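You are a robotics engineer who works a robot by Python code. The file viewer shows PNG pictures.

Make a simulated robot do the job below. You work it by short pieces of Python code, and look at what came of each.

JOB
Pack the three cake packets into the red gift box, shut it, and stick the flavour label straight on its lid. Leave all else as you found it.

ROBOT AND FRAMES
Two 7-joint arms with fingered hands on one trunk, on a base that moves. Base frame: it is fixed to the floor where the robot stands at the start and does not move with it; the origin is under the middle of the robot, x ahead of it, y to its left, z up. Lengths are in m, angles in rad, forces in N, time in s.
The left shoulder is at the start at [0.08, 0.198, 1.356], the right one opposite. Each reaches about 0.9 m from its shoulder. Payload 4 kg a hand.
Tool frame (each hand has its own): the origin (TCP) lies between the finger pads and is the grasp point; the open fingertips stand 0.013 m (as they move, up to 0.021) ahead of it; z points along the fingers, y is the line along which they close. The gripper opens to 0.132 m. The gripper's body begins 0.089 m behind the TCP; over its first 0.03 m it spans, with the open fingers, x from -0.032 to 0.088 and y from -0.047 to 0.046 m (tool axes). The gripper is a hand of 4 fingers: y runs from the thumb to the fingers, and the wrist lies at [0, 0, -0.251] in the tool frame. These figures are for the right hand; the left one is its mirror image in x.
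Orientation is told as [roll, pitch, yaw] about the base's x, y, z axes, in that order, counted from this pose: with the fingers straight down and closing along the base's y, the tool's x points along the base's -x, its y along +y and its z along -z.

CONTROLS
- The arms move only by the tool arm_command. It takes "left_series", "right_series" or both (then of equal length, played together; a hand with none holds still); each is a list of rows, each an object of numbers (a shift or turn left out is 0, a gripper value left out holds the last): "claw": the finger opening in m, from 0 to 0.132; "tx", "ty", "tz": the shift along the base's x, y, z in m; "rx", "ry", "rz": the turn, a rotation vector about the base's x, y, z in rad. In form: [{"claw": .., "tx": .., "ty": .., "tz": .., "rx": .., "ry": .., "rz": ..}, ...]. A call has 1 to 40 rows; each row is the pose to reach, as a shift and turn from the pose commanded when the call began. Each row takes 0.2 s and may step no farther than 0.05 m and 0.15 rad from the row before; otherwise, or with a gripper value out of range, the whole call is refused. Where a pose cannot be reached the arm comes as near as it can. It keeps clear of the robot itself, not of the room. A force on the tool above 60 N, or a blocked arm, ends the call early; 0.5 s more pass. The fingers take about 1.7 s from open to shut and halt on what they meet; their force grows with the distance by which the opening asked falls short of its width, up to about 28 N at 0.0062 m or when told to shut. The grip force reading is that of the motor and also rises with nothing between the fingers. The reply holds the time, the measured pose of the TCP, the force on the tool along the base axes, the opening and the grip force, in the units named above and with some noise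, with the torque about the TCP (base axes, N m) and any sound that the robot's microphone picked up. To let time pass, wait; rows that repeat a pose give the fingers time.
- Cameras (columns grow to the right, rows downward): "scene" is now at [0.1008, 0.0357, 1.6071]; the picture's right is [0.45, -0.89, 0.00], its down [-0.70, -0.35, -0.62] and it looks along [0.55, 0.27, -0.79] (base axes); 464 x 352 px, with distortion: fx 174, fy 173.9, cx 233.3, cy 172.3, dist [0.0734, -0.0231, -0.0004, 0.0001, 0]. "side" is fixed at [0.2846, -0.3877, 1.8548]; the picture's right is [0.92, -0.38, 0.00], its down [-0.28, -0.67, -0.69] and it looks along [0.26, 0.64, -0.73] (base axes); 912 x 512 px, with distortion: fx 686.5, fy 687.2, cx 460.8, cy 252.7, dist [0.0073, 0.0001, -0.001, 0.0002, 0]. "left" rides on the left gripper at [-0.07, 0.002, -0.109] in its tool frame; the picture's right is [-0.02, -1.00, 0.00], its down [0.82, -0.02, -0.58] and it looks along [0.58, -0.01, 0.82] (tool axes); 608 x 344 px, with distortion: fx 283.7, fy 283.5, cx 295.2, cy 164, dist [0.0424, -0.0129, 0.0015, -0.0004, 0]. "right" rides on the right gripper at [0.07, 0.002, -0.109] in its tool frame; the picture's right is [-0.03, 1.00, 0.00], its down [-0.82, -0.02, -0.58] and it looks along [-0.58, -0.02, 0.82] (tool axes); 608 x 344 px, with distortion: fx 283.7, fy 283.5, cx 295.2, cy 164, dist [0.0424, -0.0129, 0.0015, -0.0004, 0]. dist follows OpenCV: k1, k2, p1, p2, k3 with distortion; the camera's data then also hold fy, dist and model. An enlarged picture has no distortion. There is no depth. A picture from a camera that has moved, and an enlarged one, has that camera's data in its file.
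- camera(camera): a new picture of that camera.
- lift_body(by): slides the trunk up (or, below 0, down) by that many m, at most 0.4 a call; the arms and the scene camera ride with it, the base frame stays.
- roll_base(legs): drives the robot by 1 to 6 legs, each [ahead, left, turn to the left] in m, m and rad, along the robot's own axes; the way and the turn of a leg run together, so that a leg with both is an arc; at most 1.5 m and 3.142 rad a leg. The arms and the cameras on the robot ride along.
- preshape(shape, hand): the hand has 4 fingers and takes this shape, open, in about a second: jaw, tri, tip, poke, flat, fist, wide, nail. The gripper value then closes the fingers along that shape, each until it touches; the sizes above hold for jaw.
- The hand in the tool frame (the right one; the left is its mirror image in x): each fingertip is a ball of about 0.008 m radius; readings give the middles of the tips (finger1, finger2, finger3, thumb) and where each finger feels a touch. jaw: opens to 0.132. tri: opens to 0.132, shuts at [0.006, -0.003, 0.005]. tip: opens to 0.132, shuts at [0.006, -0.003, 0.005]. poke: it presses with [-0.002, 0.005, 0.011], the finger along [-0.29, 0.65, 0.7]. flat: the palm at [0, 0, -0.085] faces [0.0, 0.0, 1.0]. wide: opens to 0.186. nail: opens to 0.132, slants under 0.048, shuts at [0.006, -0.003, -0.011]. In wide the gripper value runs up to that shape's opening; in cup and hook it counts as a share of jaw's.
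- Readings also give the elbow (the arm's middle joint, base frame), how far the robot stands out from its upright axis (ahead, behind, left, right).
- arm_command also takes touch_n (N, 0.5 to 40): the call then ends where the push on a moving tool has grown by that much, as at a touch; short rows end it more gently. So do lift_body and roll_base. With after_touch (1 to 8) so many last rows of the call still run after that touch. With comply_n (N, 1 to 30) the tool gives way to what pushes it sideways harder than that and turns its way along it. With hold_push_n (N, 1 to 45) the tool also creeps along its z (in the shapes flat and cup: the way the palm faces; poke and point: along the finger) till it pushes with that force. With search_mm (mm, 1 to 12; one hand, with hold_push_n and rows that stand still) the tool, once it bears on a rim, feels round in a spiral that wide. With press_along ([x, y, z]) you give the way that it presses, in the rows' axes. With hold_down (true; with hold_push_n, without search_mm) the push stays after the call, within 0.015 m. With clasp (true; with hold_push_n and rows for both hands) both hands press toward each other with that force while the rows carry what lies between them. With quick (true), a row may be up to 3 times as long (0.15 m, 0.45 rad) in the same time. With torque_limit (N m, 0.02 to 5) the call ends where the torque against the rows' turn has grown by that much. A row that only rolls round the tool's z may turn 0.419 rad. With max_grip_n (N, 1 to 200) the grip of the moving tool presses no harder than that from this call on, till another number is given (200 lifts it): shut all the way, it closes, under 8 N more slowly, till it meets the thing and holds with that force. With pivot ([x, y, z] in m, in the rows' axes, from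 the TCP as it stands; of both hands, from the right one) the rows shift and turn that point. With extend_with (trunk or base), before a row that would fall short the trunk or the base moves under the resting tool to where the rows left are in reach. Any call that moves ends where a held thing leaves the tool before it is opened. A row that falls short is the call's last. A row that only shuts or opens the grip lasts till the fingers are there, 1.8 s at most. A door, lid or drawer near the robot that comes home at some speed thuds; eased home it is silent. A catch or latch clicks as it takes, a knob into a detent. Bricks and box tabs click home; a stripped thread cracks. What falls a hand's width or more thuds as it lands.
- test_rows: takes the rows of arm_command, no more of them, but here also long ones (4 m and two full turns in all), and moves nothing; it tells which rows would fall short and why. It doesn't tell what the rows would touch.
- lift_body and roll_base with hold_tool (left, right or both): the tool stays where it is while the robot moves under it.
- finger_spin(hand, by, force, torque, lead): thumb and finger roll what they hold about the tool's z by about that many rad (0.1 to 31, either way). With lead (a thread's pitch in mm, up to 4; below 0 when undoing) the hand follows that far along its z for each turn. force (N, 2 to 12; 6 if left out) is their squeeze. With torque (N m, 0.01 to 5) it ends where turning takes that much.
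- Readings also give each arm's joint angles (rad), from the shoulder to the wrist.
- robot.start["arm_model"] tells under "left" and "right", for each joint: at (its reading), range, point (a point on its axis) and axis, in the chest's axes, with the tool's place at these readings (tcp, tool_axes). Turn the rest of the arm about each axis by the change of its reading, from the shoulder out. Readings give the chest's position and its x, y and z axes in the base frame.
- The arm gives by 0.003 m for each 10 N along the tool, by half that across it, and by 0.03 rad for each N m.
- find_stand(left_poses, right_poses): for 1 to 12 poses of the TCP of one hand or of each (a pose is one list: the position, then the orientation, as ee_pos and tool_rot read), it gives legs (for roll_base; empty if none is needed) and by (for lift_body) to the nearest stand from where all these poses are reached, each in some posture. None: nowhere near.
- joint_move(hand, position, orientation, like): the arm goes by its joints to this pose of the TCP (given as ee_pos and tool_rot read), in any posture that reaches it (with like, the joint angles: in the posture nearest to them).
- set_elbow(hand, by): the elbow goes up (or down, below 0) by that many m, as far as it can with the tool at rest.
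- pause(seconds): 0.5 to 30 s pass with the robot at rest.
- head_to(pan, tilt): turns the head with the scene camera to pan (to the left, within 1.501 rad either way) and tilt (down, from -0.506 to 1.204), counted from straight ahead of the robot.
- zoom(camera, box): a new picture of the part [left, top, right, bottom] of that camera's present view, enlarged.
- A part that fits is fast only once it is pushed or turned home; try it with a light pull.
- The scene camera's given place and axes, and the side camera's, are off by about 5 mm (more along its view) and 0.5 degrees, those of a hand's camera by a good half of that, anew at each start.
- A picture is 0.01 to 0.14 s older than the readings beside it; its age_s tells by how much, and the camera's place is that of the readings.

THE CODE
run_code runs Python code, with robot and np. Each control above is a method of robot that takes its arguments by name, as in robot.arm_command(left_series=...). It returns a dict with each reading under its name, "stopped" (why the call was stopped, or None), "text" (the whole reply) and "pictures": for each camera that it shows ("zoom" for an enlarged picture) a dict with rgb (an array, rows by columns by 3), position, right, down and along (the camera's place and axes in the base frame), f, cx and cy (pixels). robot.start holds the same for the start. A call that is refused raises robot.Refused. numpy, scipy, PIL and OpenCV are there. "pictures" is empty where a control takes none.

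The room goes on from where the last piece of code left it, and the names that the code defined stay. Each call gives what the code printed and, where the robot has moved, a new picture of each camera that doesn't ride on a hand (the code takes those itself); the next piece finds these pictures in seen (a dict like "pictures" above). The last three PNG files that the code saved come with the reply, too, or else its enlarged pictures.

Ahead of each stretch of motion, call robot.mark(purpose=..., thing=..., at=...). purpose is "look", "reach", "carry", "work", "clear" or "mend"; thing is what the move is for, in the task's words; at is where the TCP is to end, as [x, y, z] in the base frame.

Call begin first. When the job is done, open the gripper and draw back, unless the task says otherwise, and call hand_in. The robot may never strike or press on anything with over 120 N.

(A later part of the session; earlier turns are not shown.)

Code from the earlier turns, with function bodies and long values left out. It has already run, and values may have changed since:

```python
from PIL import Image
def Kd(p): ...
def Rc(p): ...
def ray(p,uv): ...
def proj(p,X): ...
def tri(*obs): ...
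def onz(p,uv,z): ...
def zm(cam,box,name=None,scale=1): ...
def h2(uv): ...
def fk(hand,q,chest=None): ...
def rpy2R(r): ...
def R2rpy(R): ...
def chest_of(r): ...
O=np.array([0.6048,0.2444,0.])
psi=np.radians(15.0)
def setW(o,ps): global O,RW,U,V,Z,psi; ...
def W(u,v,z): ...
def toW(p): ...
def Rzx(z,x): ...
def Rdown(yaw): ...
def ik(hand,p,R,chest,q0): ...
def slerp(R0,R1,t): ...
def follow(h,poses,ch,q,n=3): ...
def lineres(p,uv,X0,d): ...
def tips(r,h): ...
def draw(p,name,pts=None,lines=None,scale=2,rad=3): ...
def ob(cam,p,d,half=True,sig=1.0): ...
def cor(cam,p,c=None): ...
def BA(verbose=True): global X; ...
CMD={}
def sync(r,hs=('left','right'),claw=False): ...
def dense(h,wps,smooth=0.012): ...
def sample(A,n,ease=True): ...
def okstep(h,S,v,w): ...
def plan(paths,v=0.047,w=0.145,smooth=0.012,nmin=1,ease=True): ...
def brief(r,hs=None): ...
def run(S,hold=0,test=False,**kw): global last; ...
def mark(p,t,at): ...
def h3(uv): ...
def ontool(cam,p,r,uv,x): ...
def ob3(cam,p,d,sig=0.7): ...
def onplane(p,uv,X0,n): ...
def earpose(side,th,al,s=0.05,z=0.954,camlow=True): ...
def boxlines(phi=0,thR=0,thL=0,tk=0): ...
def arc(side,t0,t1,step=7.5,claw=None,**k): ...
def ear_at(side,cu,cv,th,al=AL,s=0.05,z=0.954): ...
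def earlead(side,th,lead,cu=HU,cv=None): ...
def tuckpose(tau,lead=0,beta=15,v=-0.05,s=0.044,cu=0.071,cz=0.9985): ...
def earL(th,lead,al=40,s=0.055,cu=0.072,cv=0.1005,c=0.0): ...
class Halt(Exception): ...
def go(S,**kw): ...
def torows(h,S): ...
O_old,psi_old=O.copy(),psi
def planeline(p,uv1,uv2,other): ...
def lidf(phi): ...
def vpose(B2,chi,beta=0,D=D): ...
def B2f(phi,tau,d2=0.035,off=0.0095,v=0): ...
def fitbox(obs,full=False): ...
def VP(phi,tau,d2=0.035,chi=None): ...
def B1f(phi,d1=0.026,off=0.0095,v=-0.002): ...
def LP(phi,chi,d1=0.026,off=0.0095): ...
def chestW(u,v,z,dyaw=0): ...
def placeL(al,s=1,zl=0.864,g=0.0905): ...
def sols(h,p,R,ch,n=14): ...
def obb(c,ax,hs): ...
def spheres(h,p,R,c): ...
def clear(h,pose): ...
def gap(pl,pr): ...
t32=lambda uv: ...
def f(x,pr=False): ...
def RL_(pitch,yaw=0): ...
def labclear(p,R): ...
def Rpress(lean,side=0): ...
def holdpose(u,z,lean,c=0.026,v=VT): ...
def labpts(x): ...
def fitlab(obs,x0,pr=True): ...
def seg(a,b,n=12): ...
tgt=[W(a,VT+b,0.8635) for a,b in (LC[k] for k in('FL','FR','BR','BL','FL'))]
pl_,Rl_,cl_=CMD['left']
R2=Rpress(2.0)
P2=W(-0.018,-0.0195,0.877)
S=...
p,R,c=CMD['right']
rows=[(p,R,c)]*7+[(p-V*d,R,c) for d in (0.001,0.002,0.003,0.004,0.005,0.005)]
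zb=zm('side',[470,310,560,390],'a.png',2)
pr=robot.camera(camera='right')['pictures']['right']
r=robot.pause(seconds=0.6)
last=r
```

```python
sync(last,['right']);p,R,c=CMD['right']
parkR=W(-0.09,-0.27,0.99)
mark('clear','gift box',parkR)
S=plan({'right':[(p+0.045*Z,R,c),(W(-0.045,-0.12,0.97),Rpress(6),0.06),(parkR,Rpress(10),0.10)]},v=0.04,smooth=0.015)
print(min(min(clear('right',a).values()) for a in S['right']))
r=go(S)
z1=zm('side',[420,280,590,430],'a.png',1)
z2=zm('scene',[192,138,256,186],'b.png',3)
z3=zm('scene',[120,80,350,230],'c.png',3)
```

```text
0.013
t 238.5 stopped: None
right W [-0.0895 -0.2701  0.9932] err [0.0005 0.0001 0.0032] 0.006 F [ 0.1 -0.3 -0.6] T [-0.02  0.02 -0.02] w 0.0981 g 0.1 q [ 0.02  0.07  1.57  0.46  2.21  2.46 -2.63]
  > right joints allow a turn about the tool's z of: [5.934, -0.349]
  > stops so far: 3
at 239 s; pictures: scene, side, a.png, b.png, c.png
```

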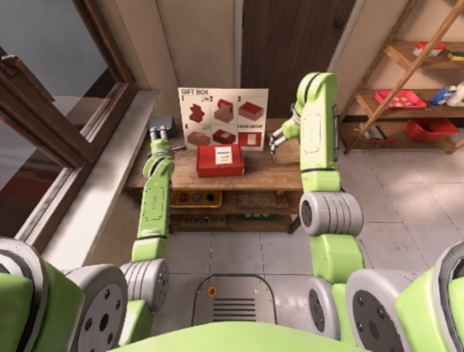

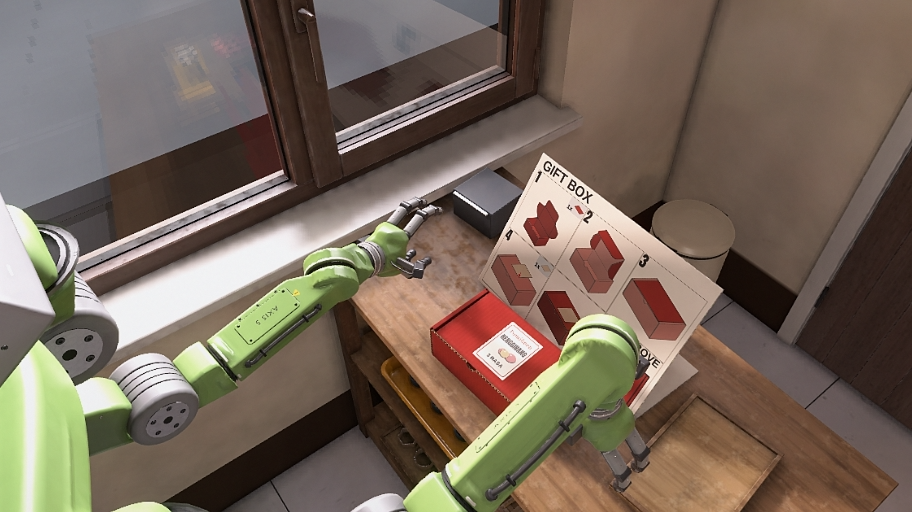

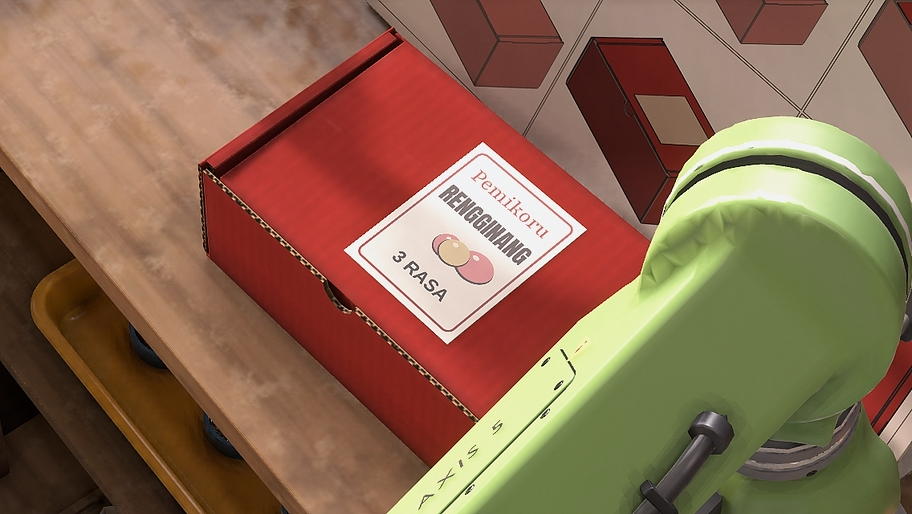

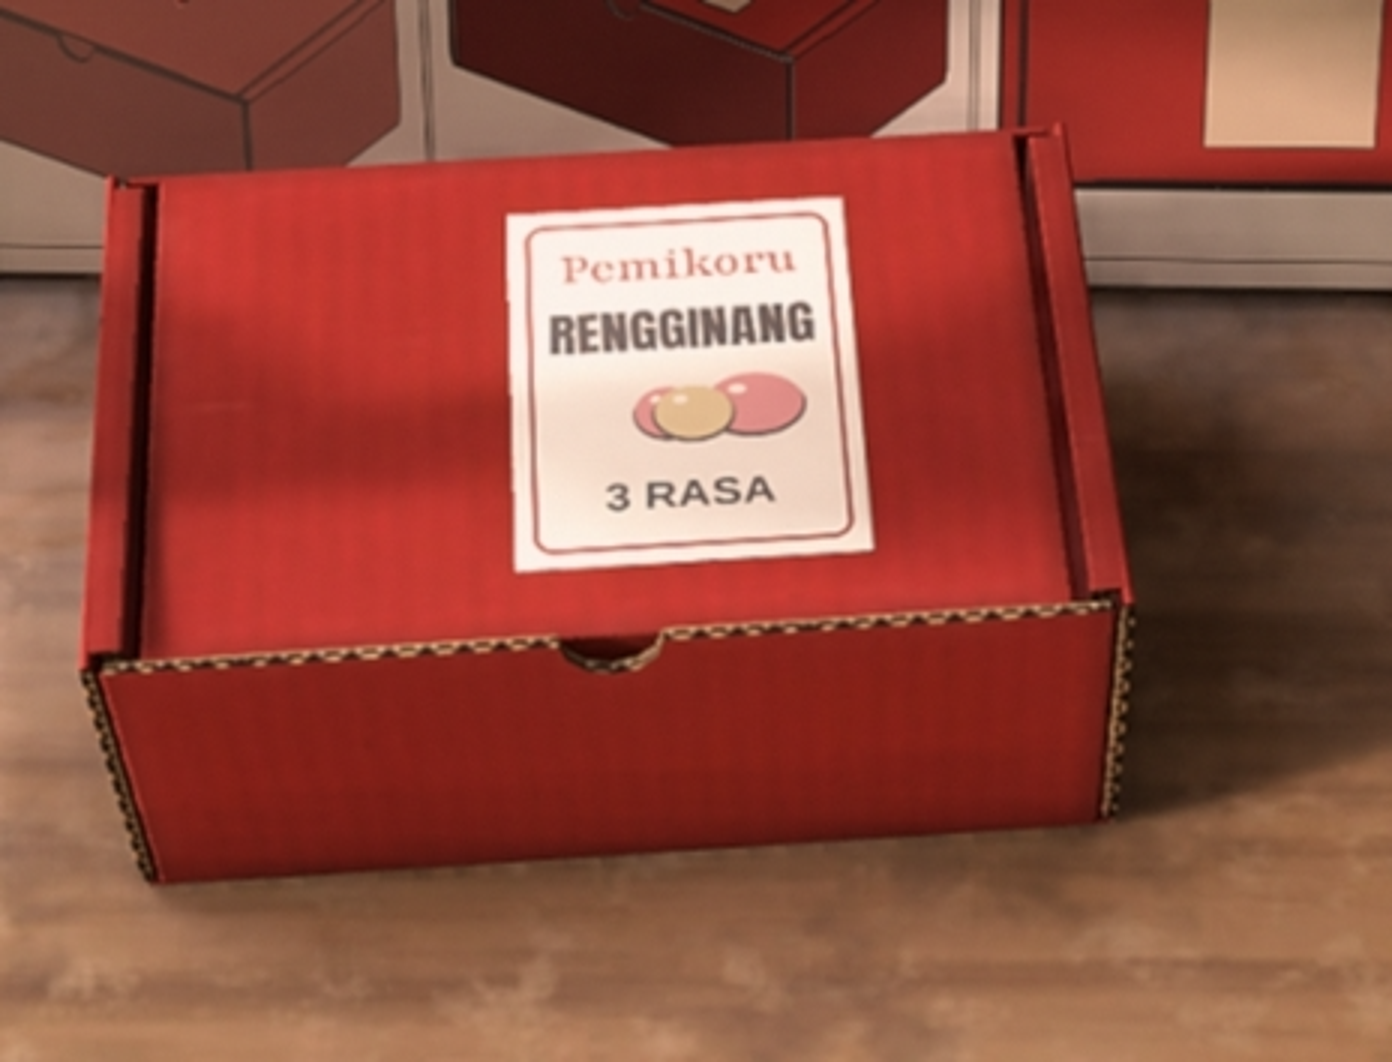

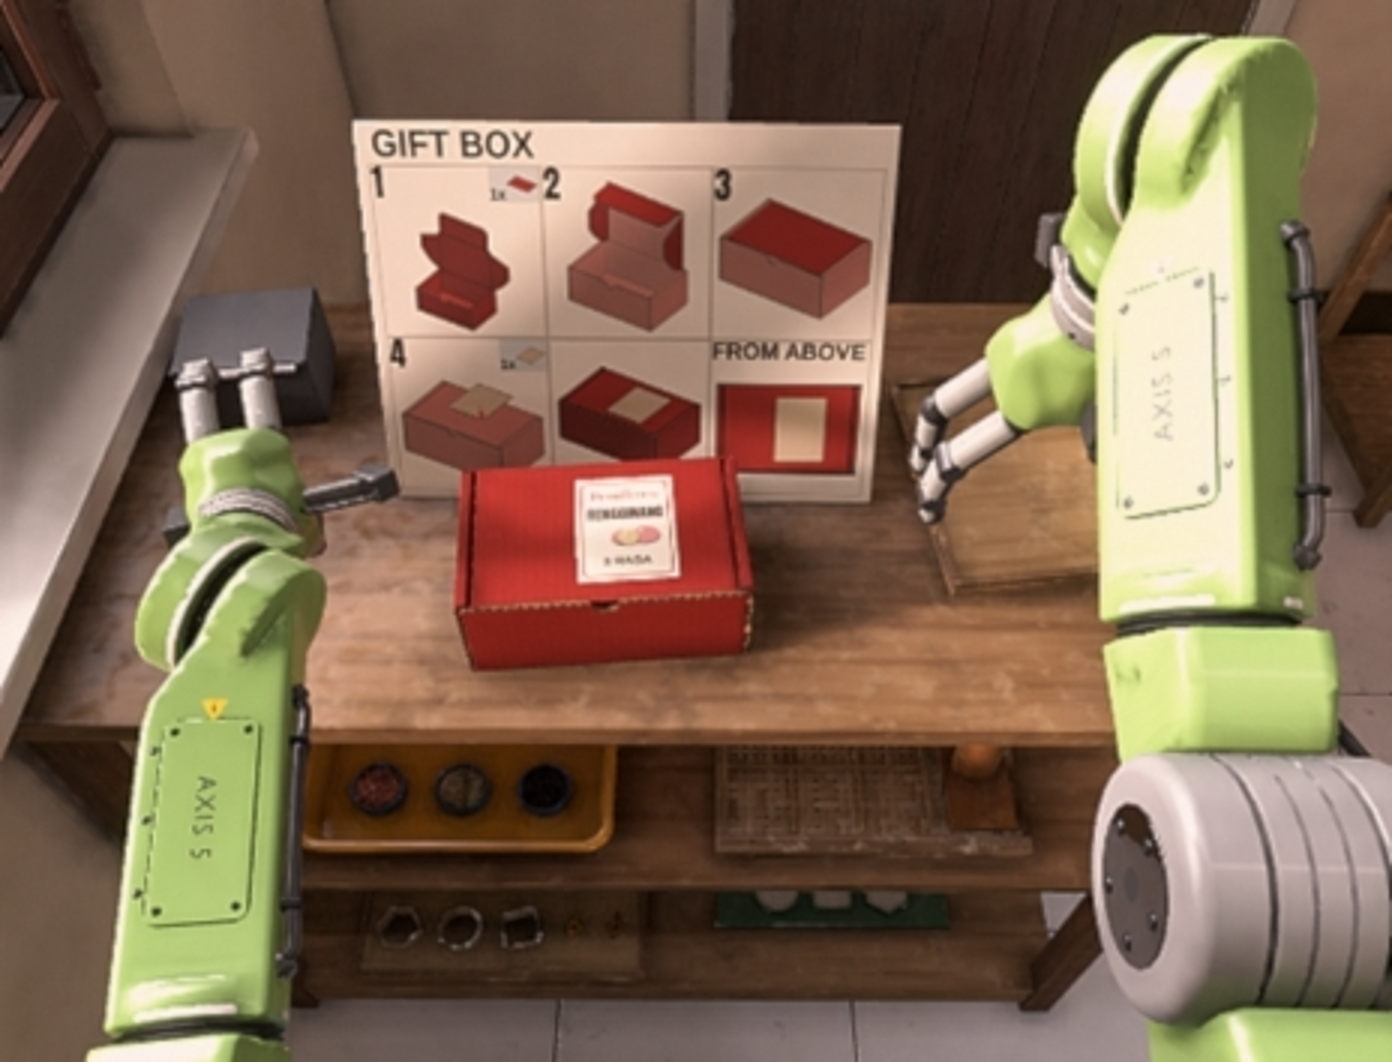

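```python
q=cor('scene',z2)
B={k:toW(onz(q,h3(uv),0.8645)) for k,uv in dict(BL=(109,177),BR=(1061,123),FR=(1134,602),FL=(81,668)).items()}
Lb={k:toW(onz(q,h3(uv),0.8648 if k[0]=='B' else 0.862)) for k,uv in dict(BL=(506,214),BR=(843,197),FR=(874,549),FL=(516,573)).items()}
yaw=lambda D:np.degrees(np.arctan2(*(lambda e:(-e[0],e[1]))(D['FL']-D['FR']+D['BL']-D['BR'])))
print('label centre from box centre',(sum(Lb.values())-sum(B.values()))[:2]/4,'yaw diff',yaw(Lb)-yaw(B))
print('box moved',np.linalg.norm(O-O_old),np.degrees(psi-psi_old))
a=np.asarray(robot.start['pictures']['side']['rgb']).astype(np.uint8);b=np.asarray(robot.camera(camera='side')['pictures']['side']['rgb']).astype(np.uint8)
Image.fromarray(np.r_[a[120:,300:],b[120:,300:]]).resize((1224,1568),Image.BICUBIC).save('a.png')
```

```text
label centre from box centre [ 0.0004 -0.0189] yaw diff -0.0864475656210309
box moved 0.012631689292073462 4.610742258150632
at 239 s; pictures: a.png
```

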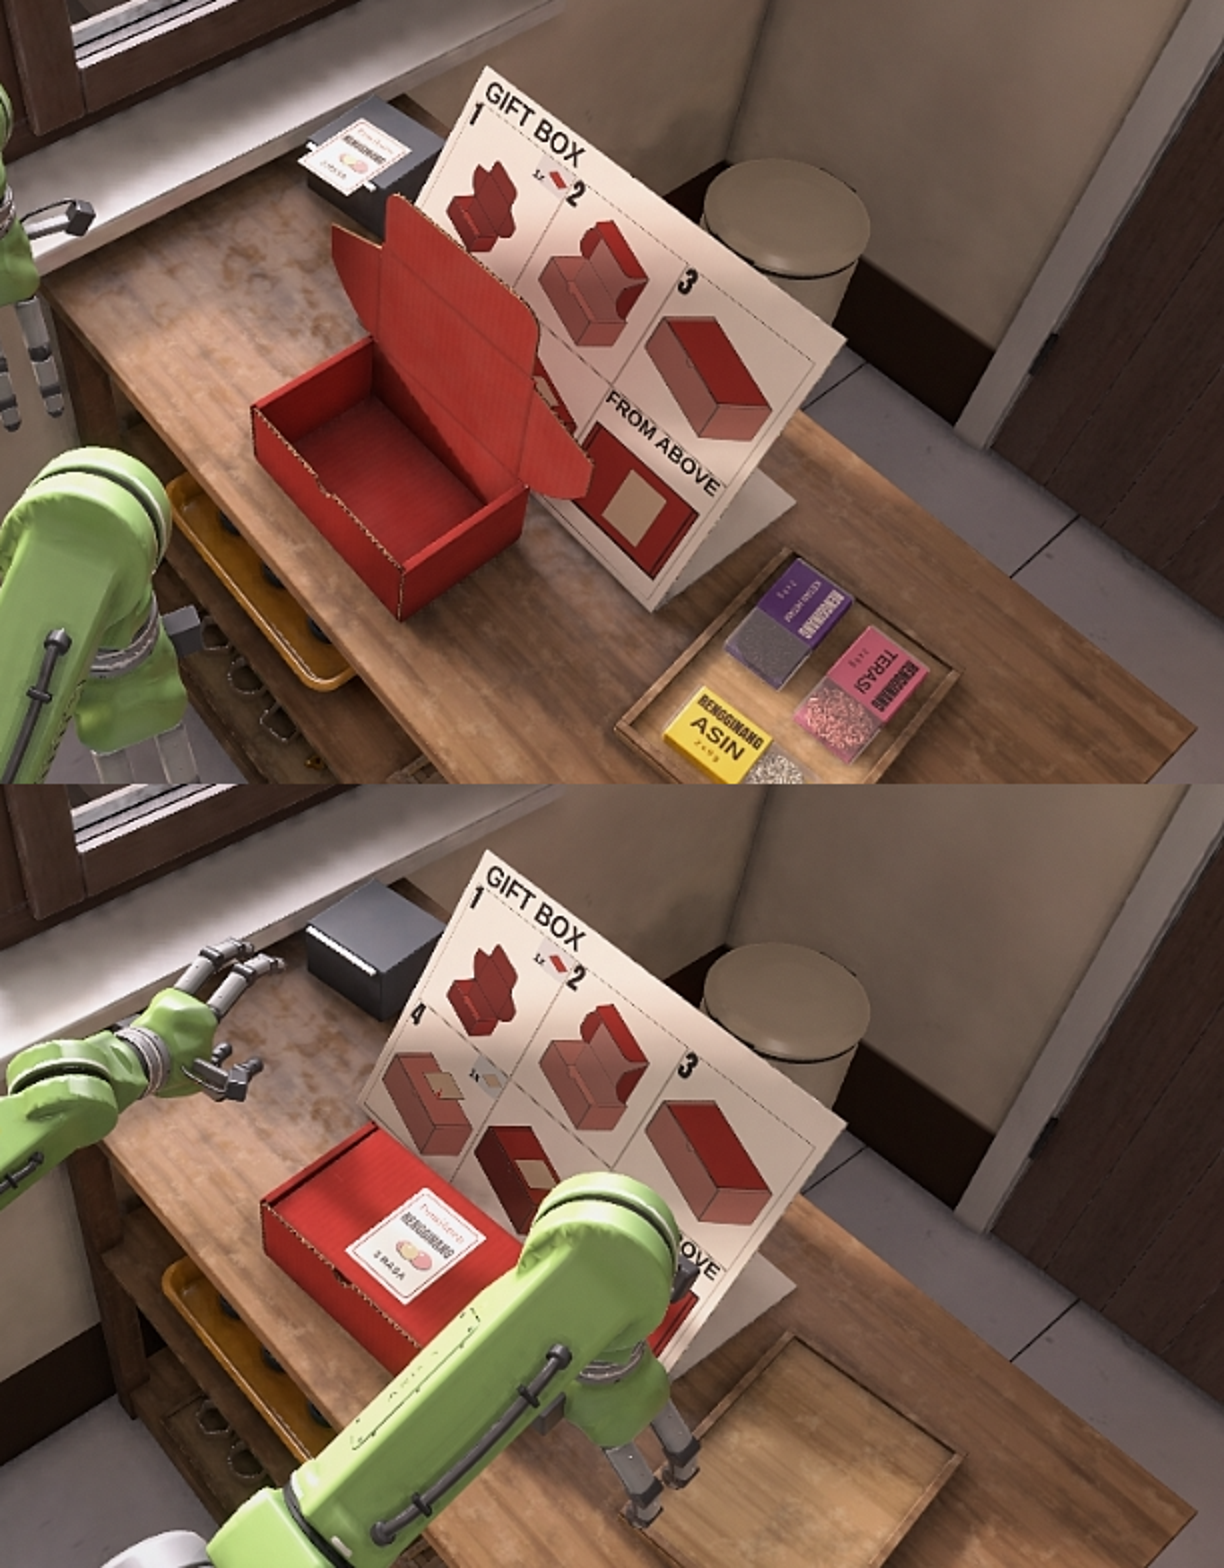

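Request:
hand_in()

```text
Handed in.
```

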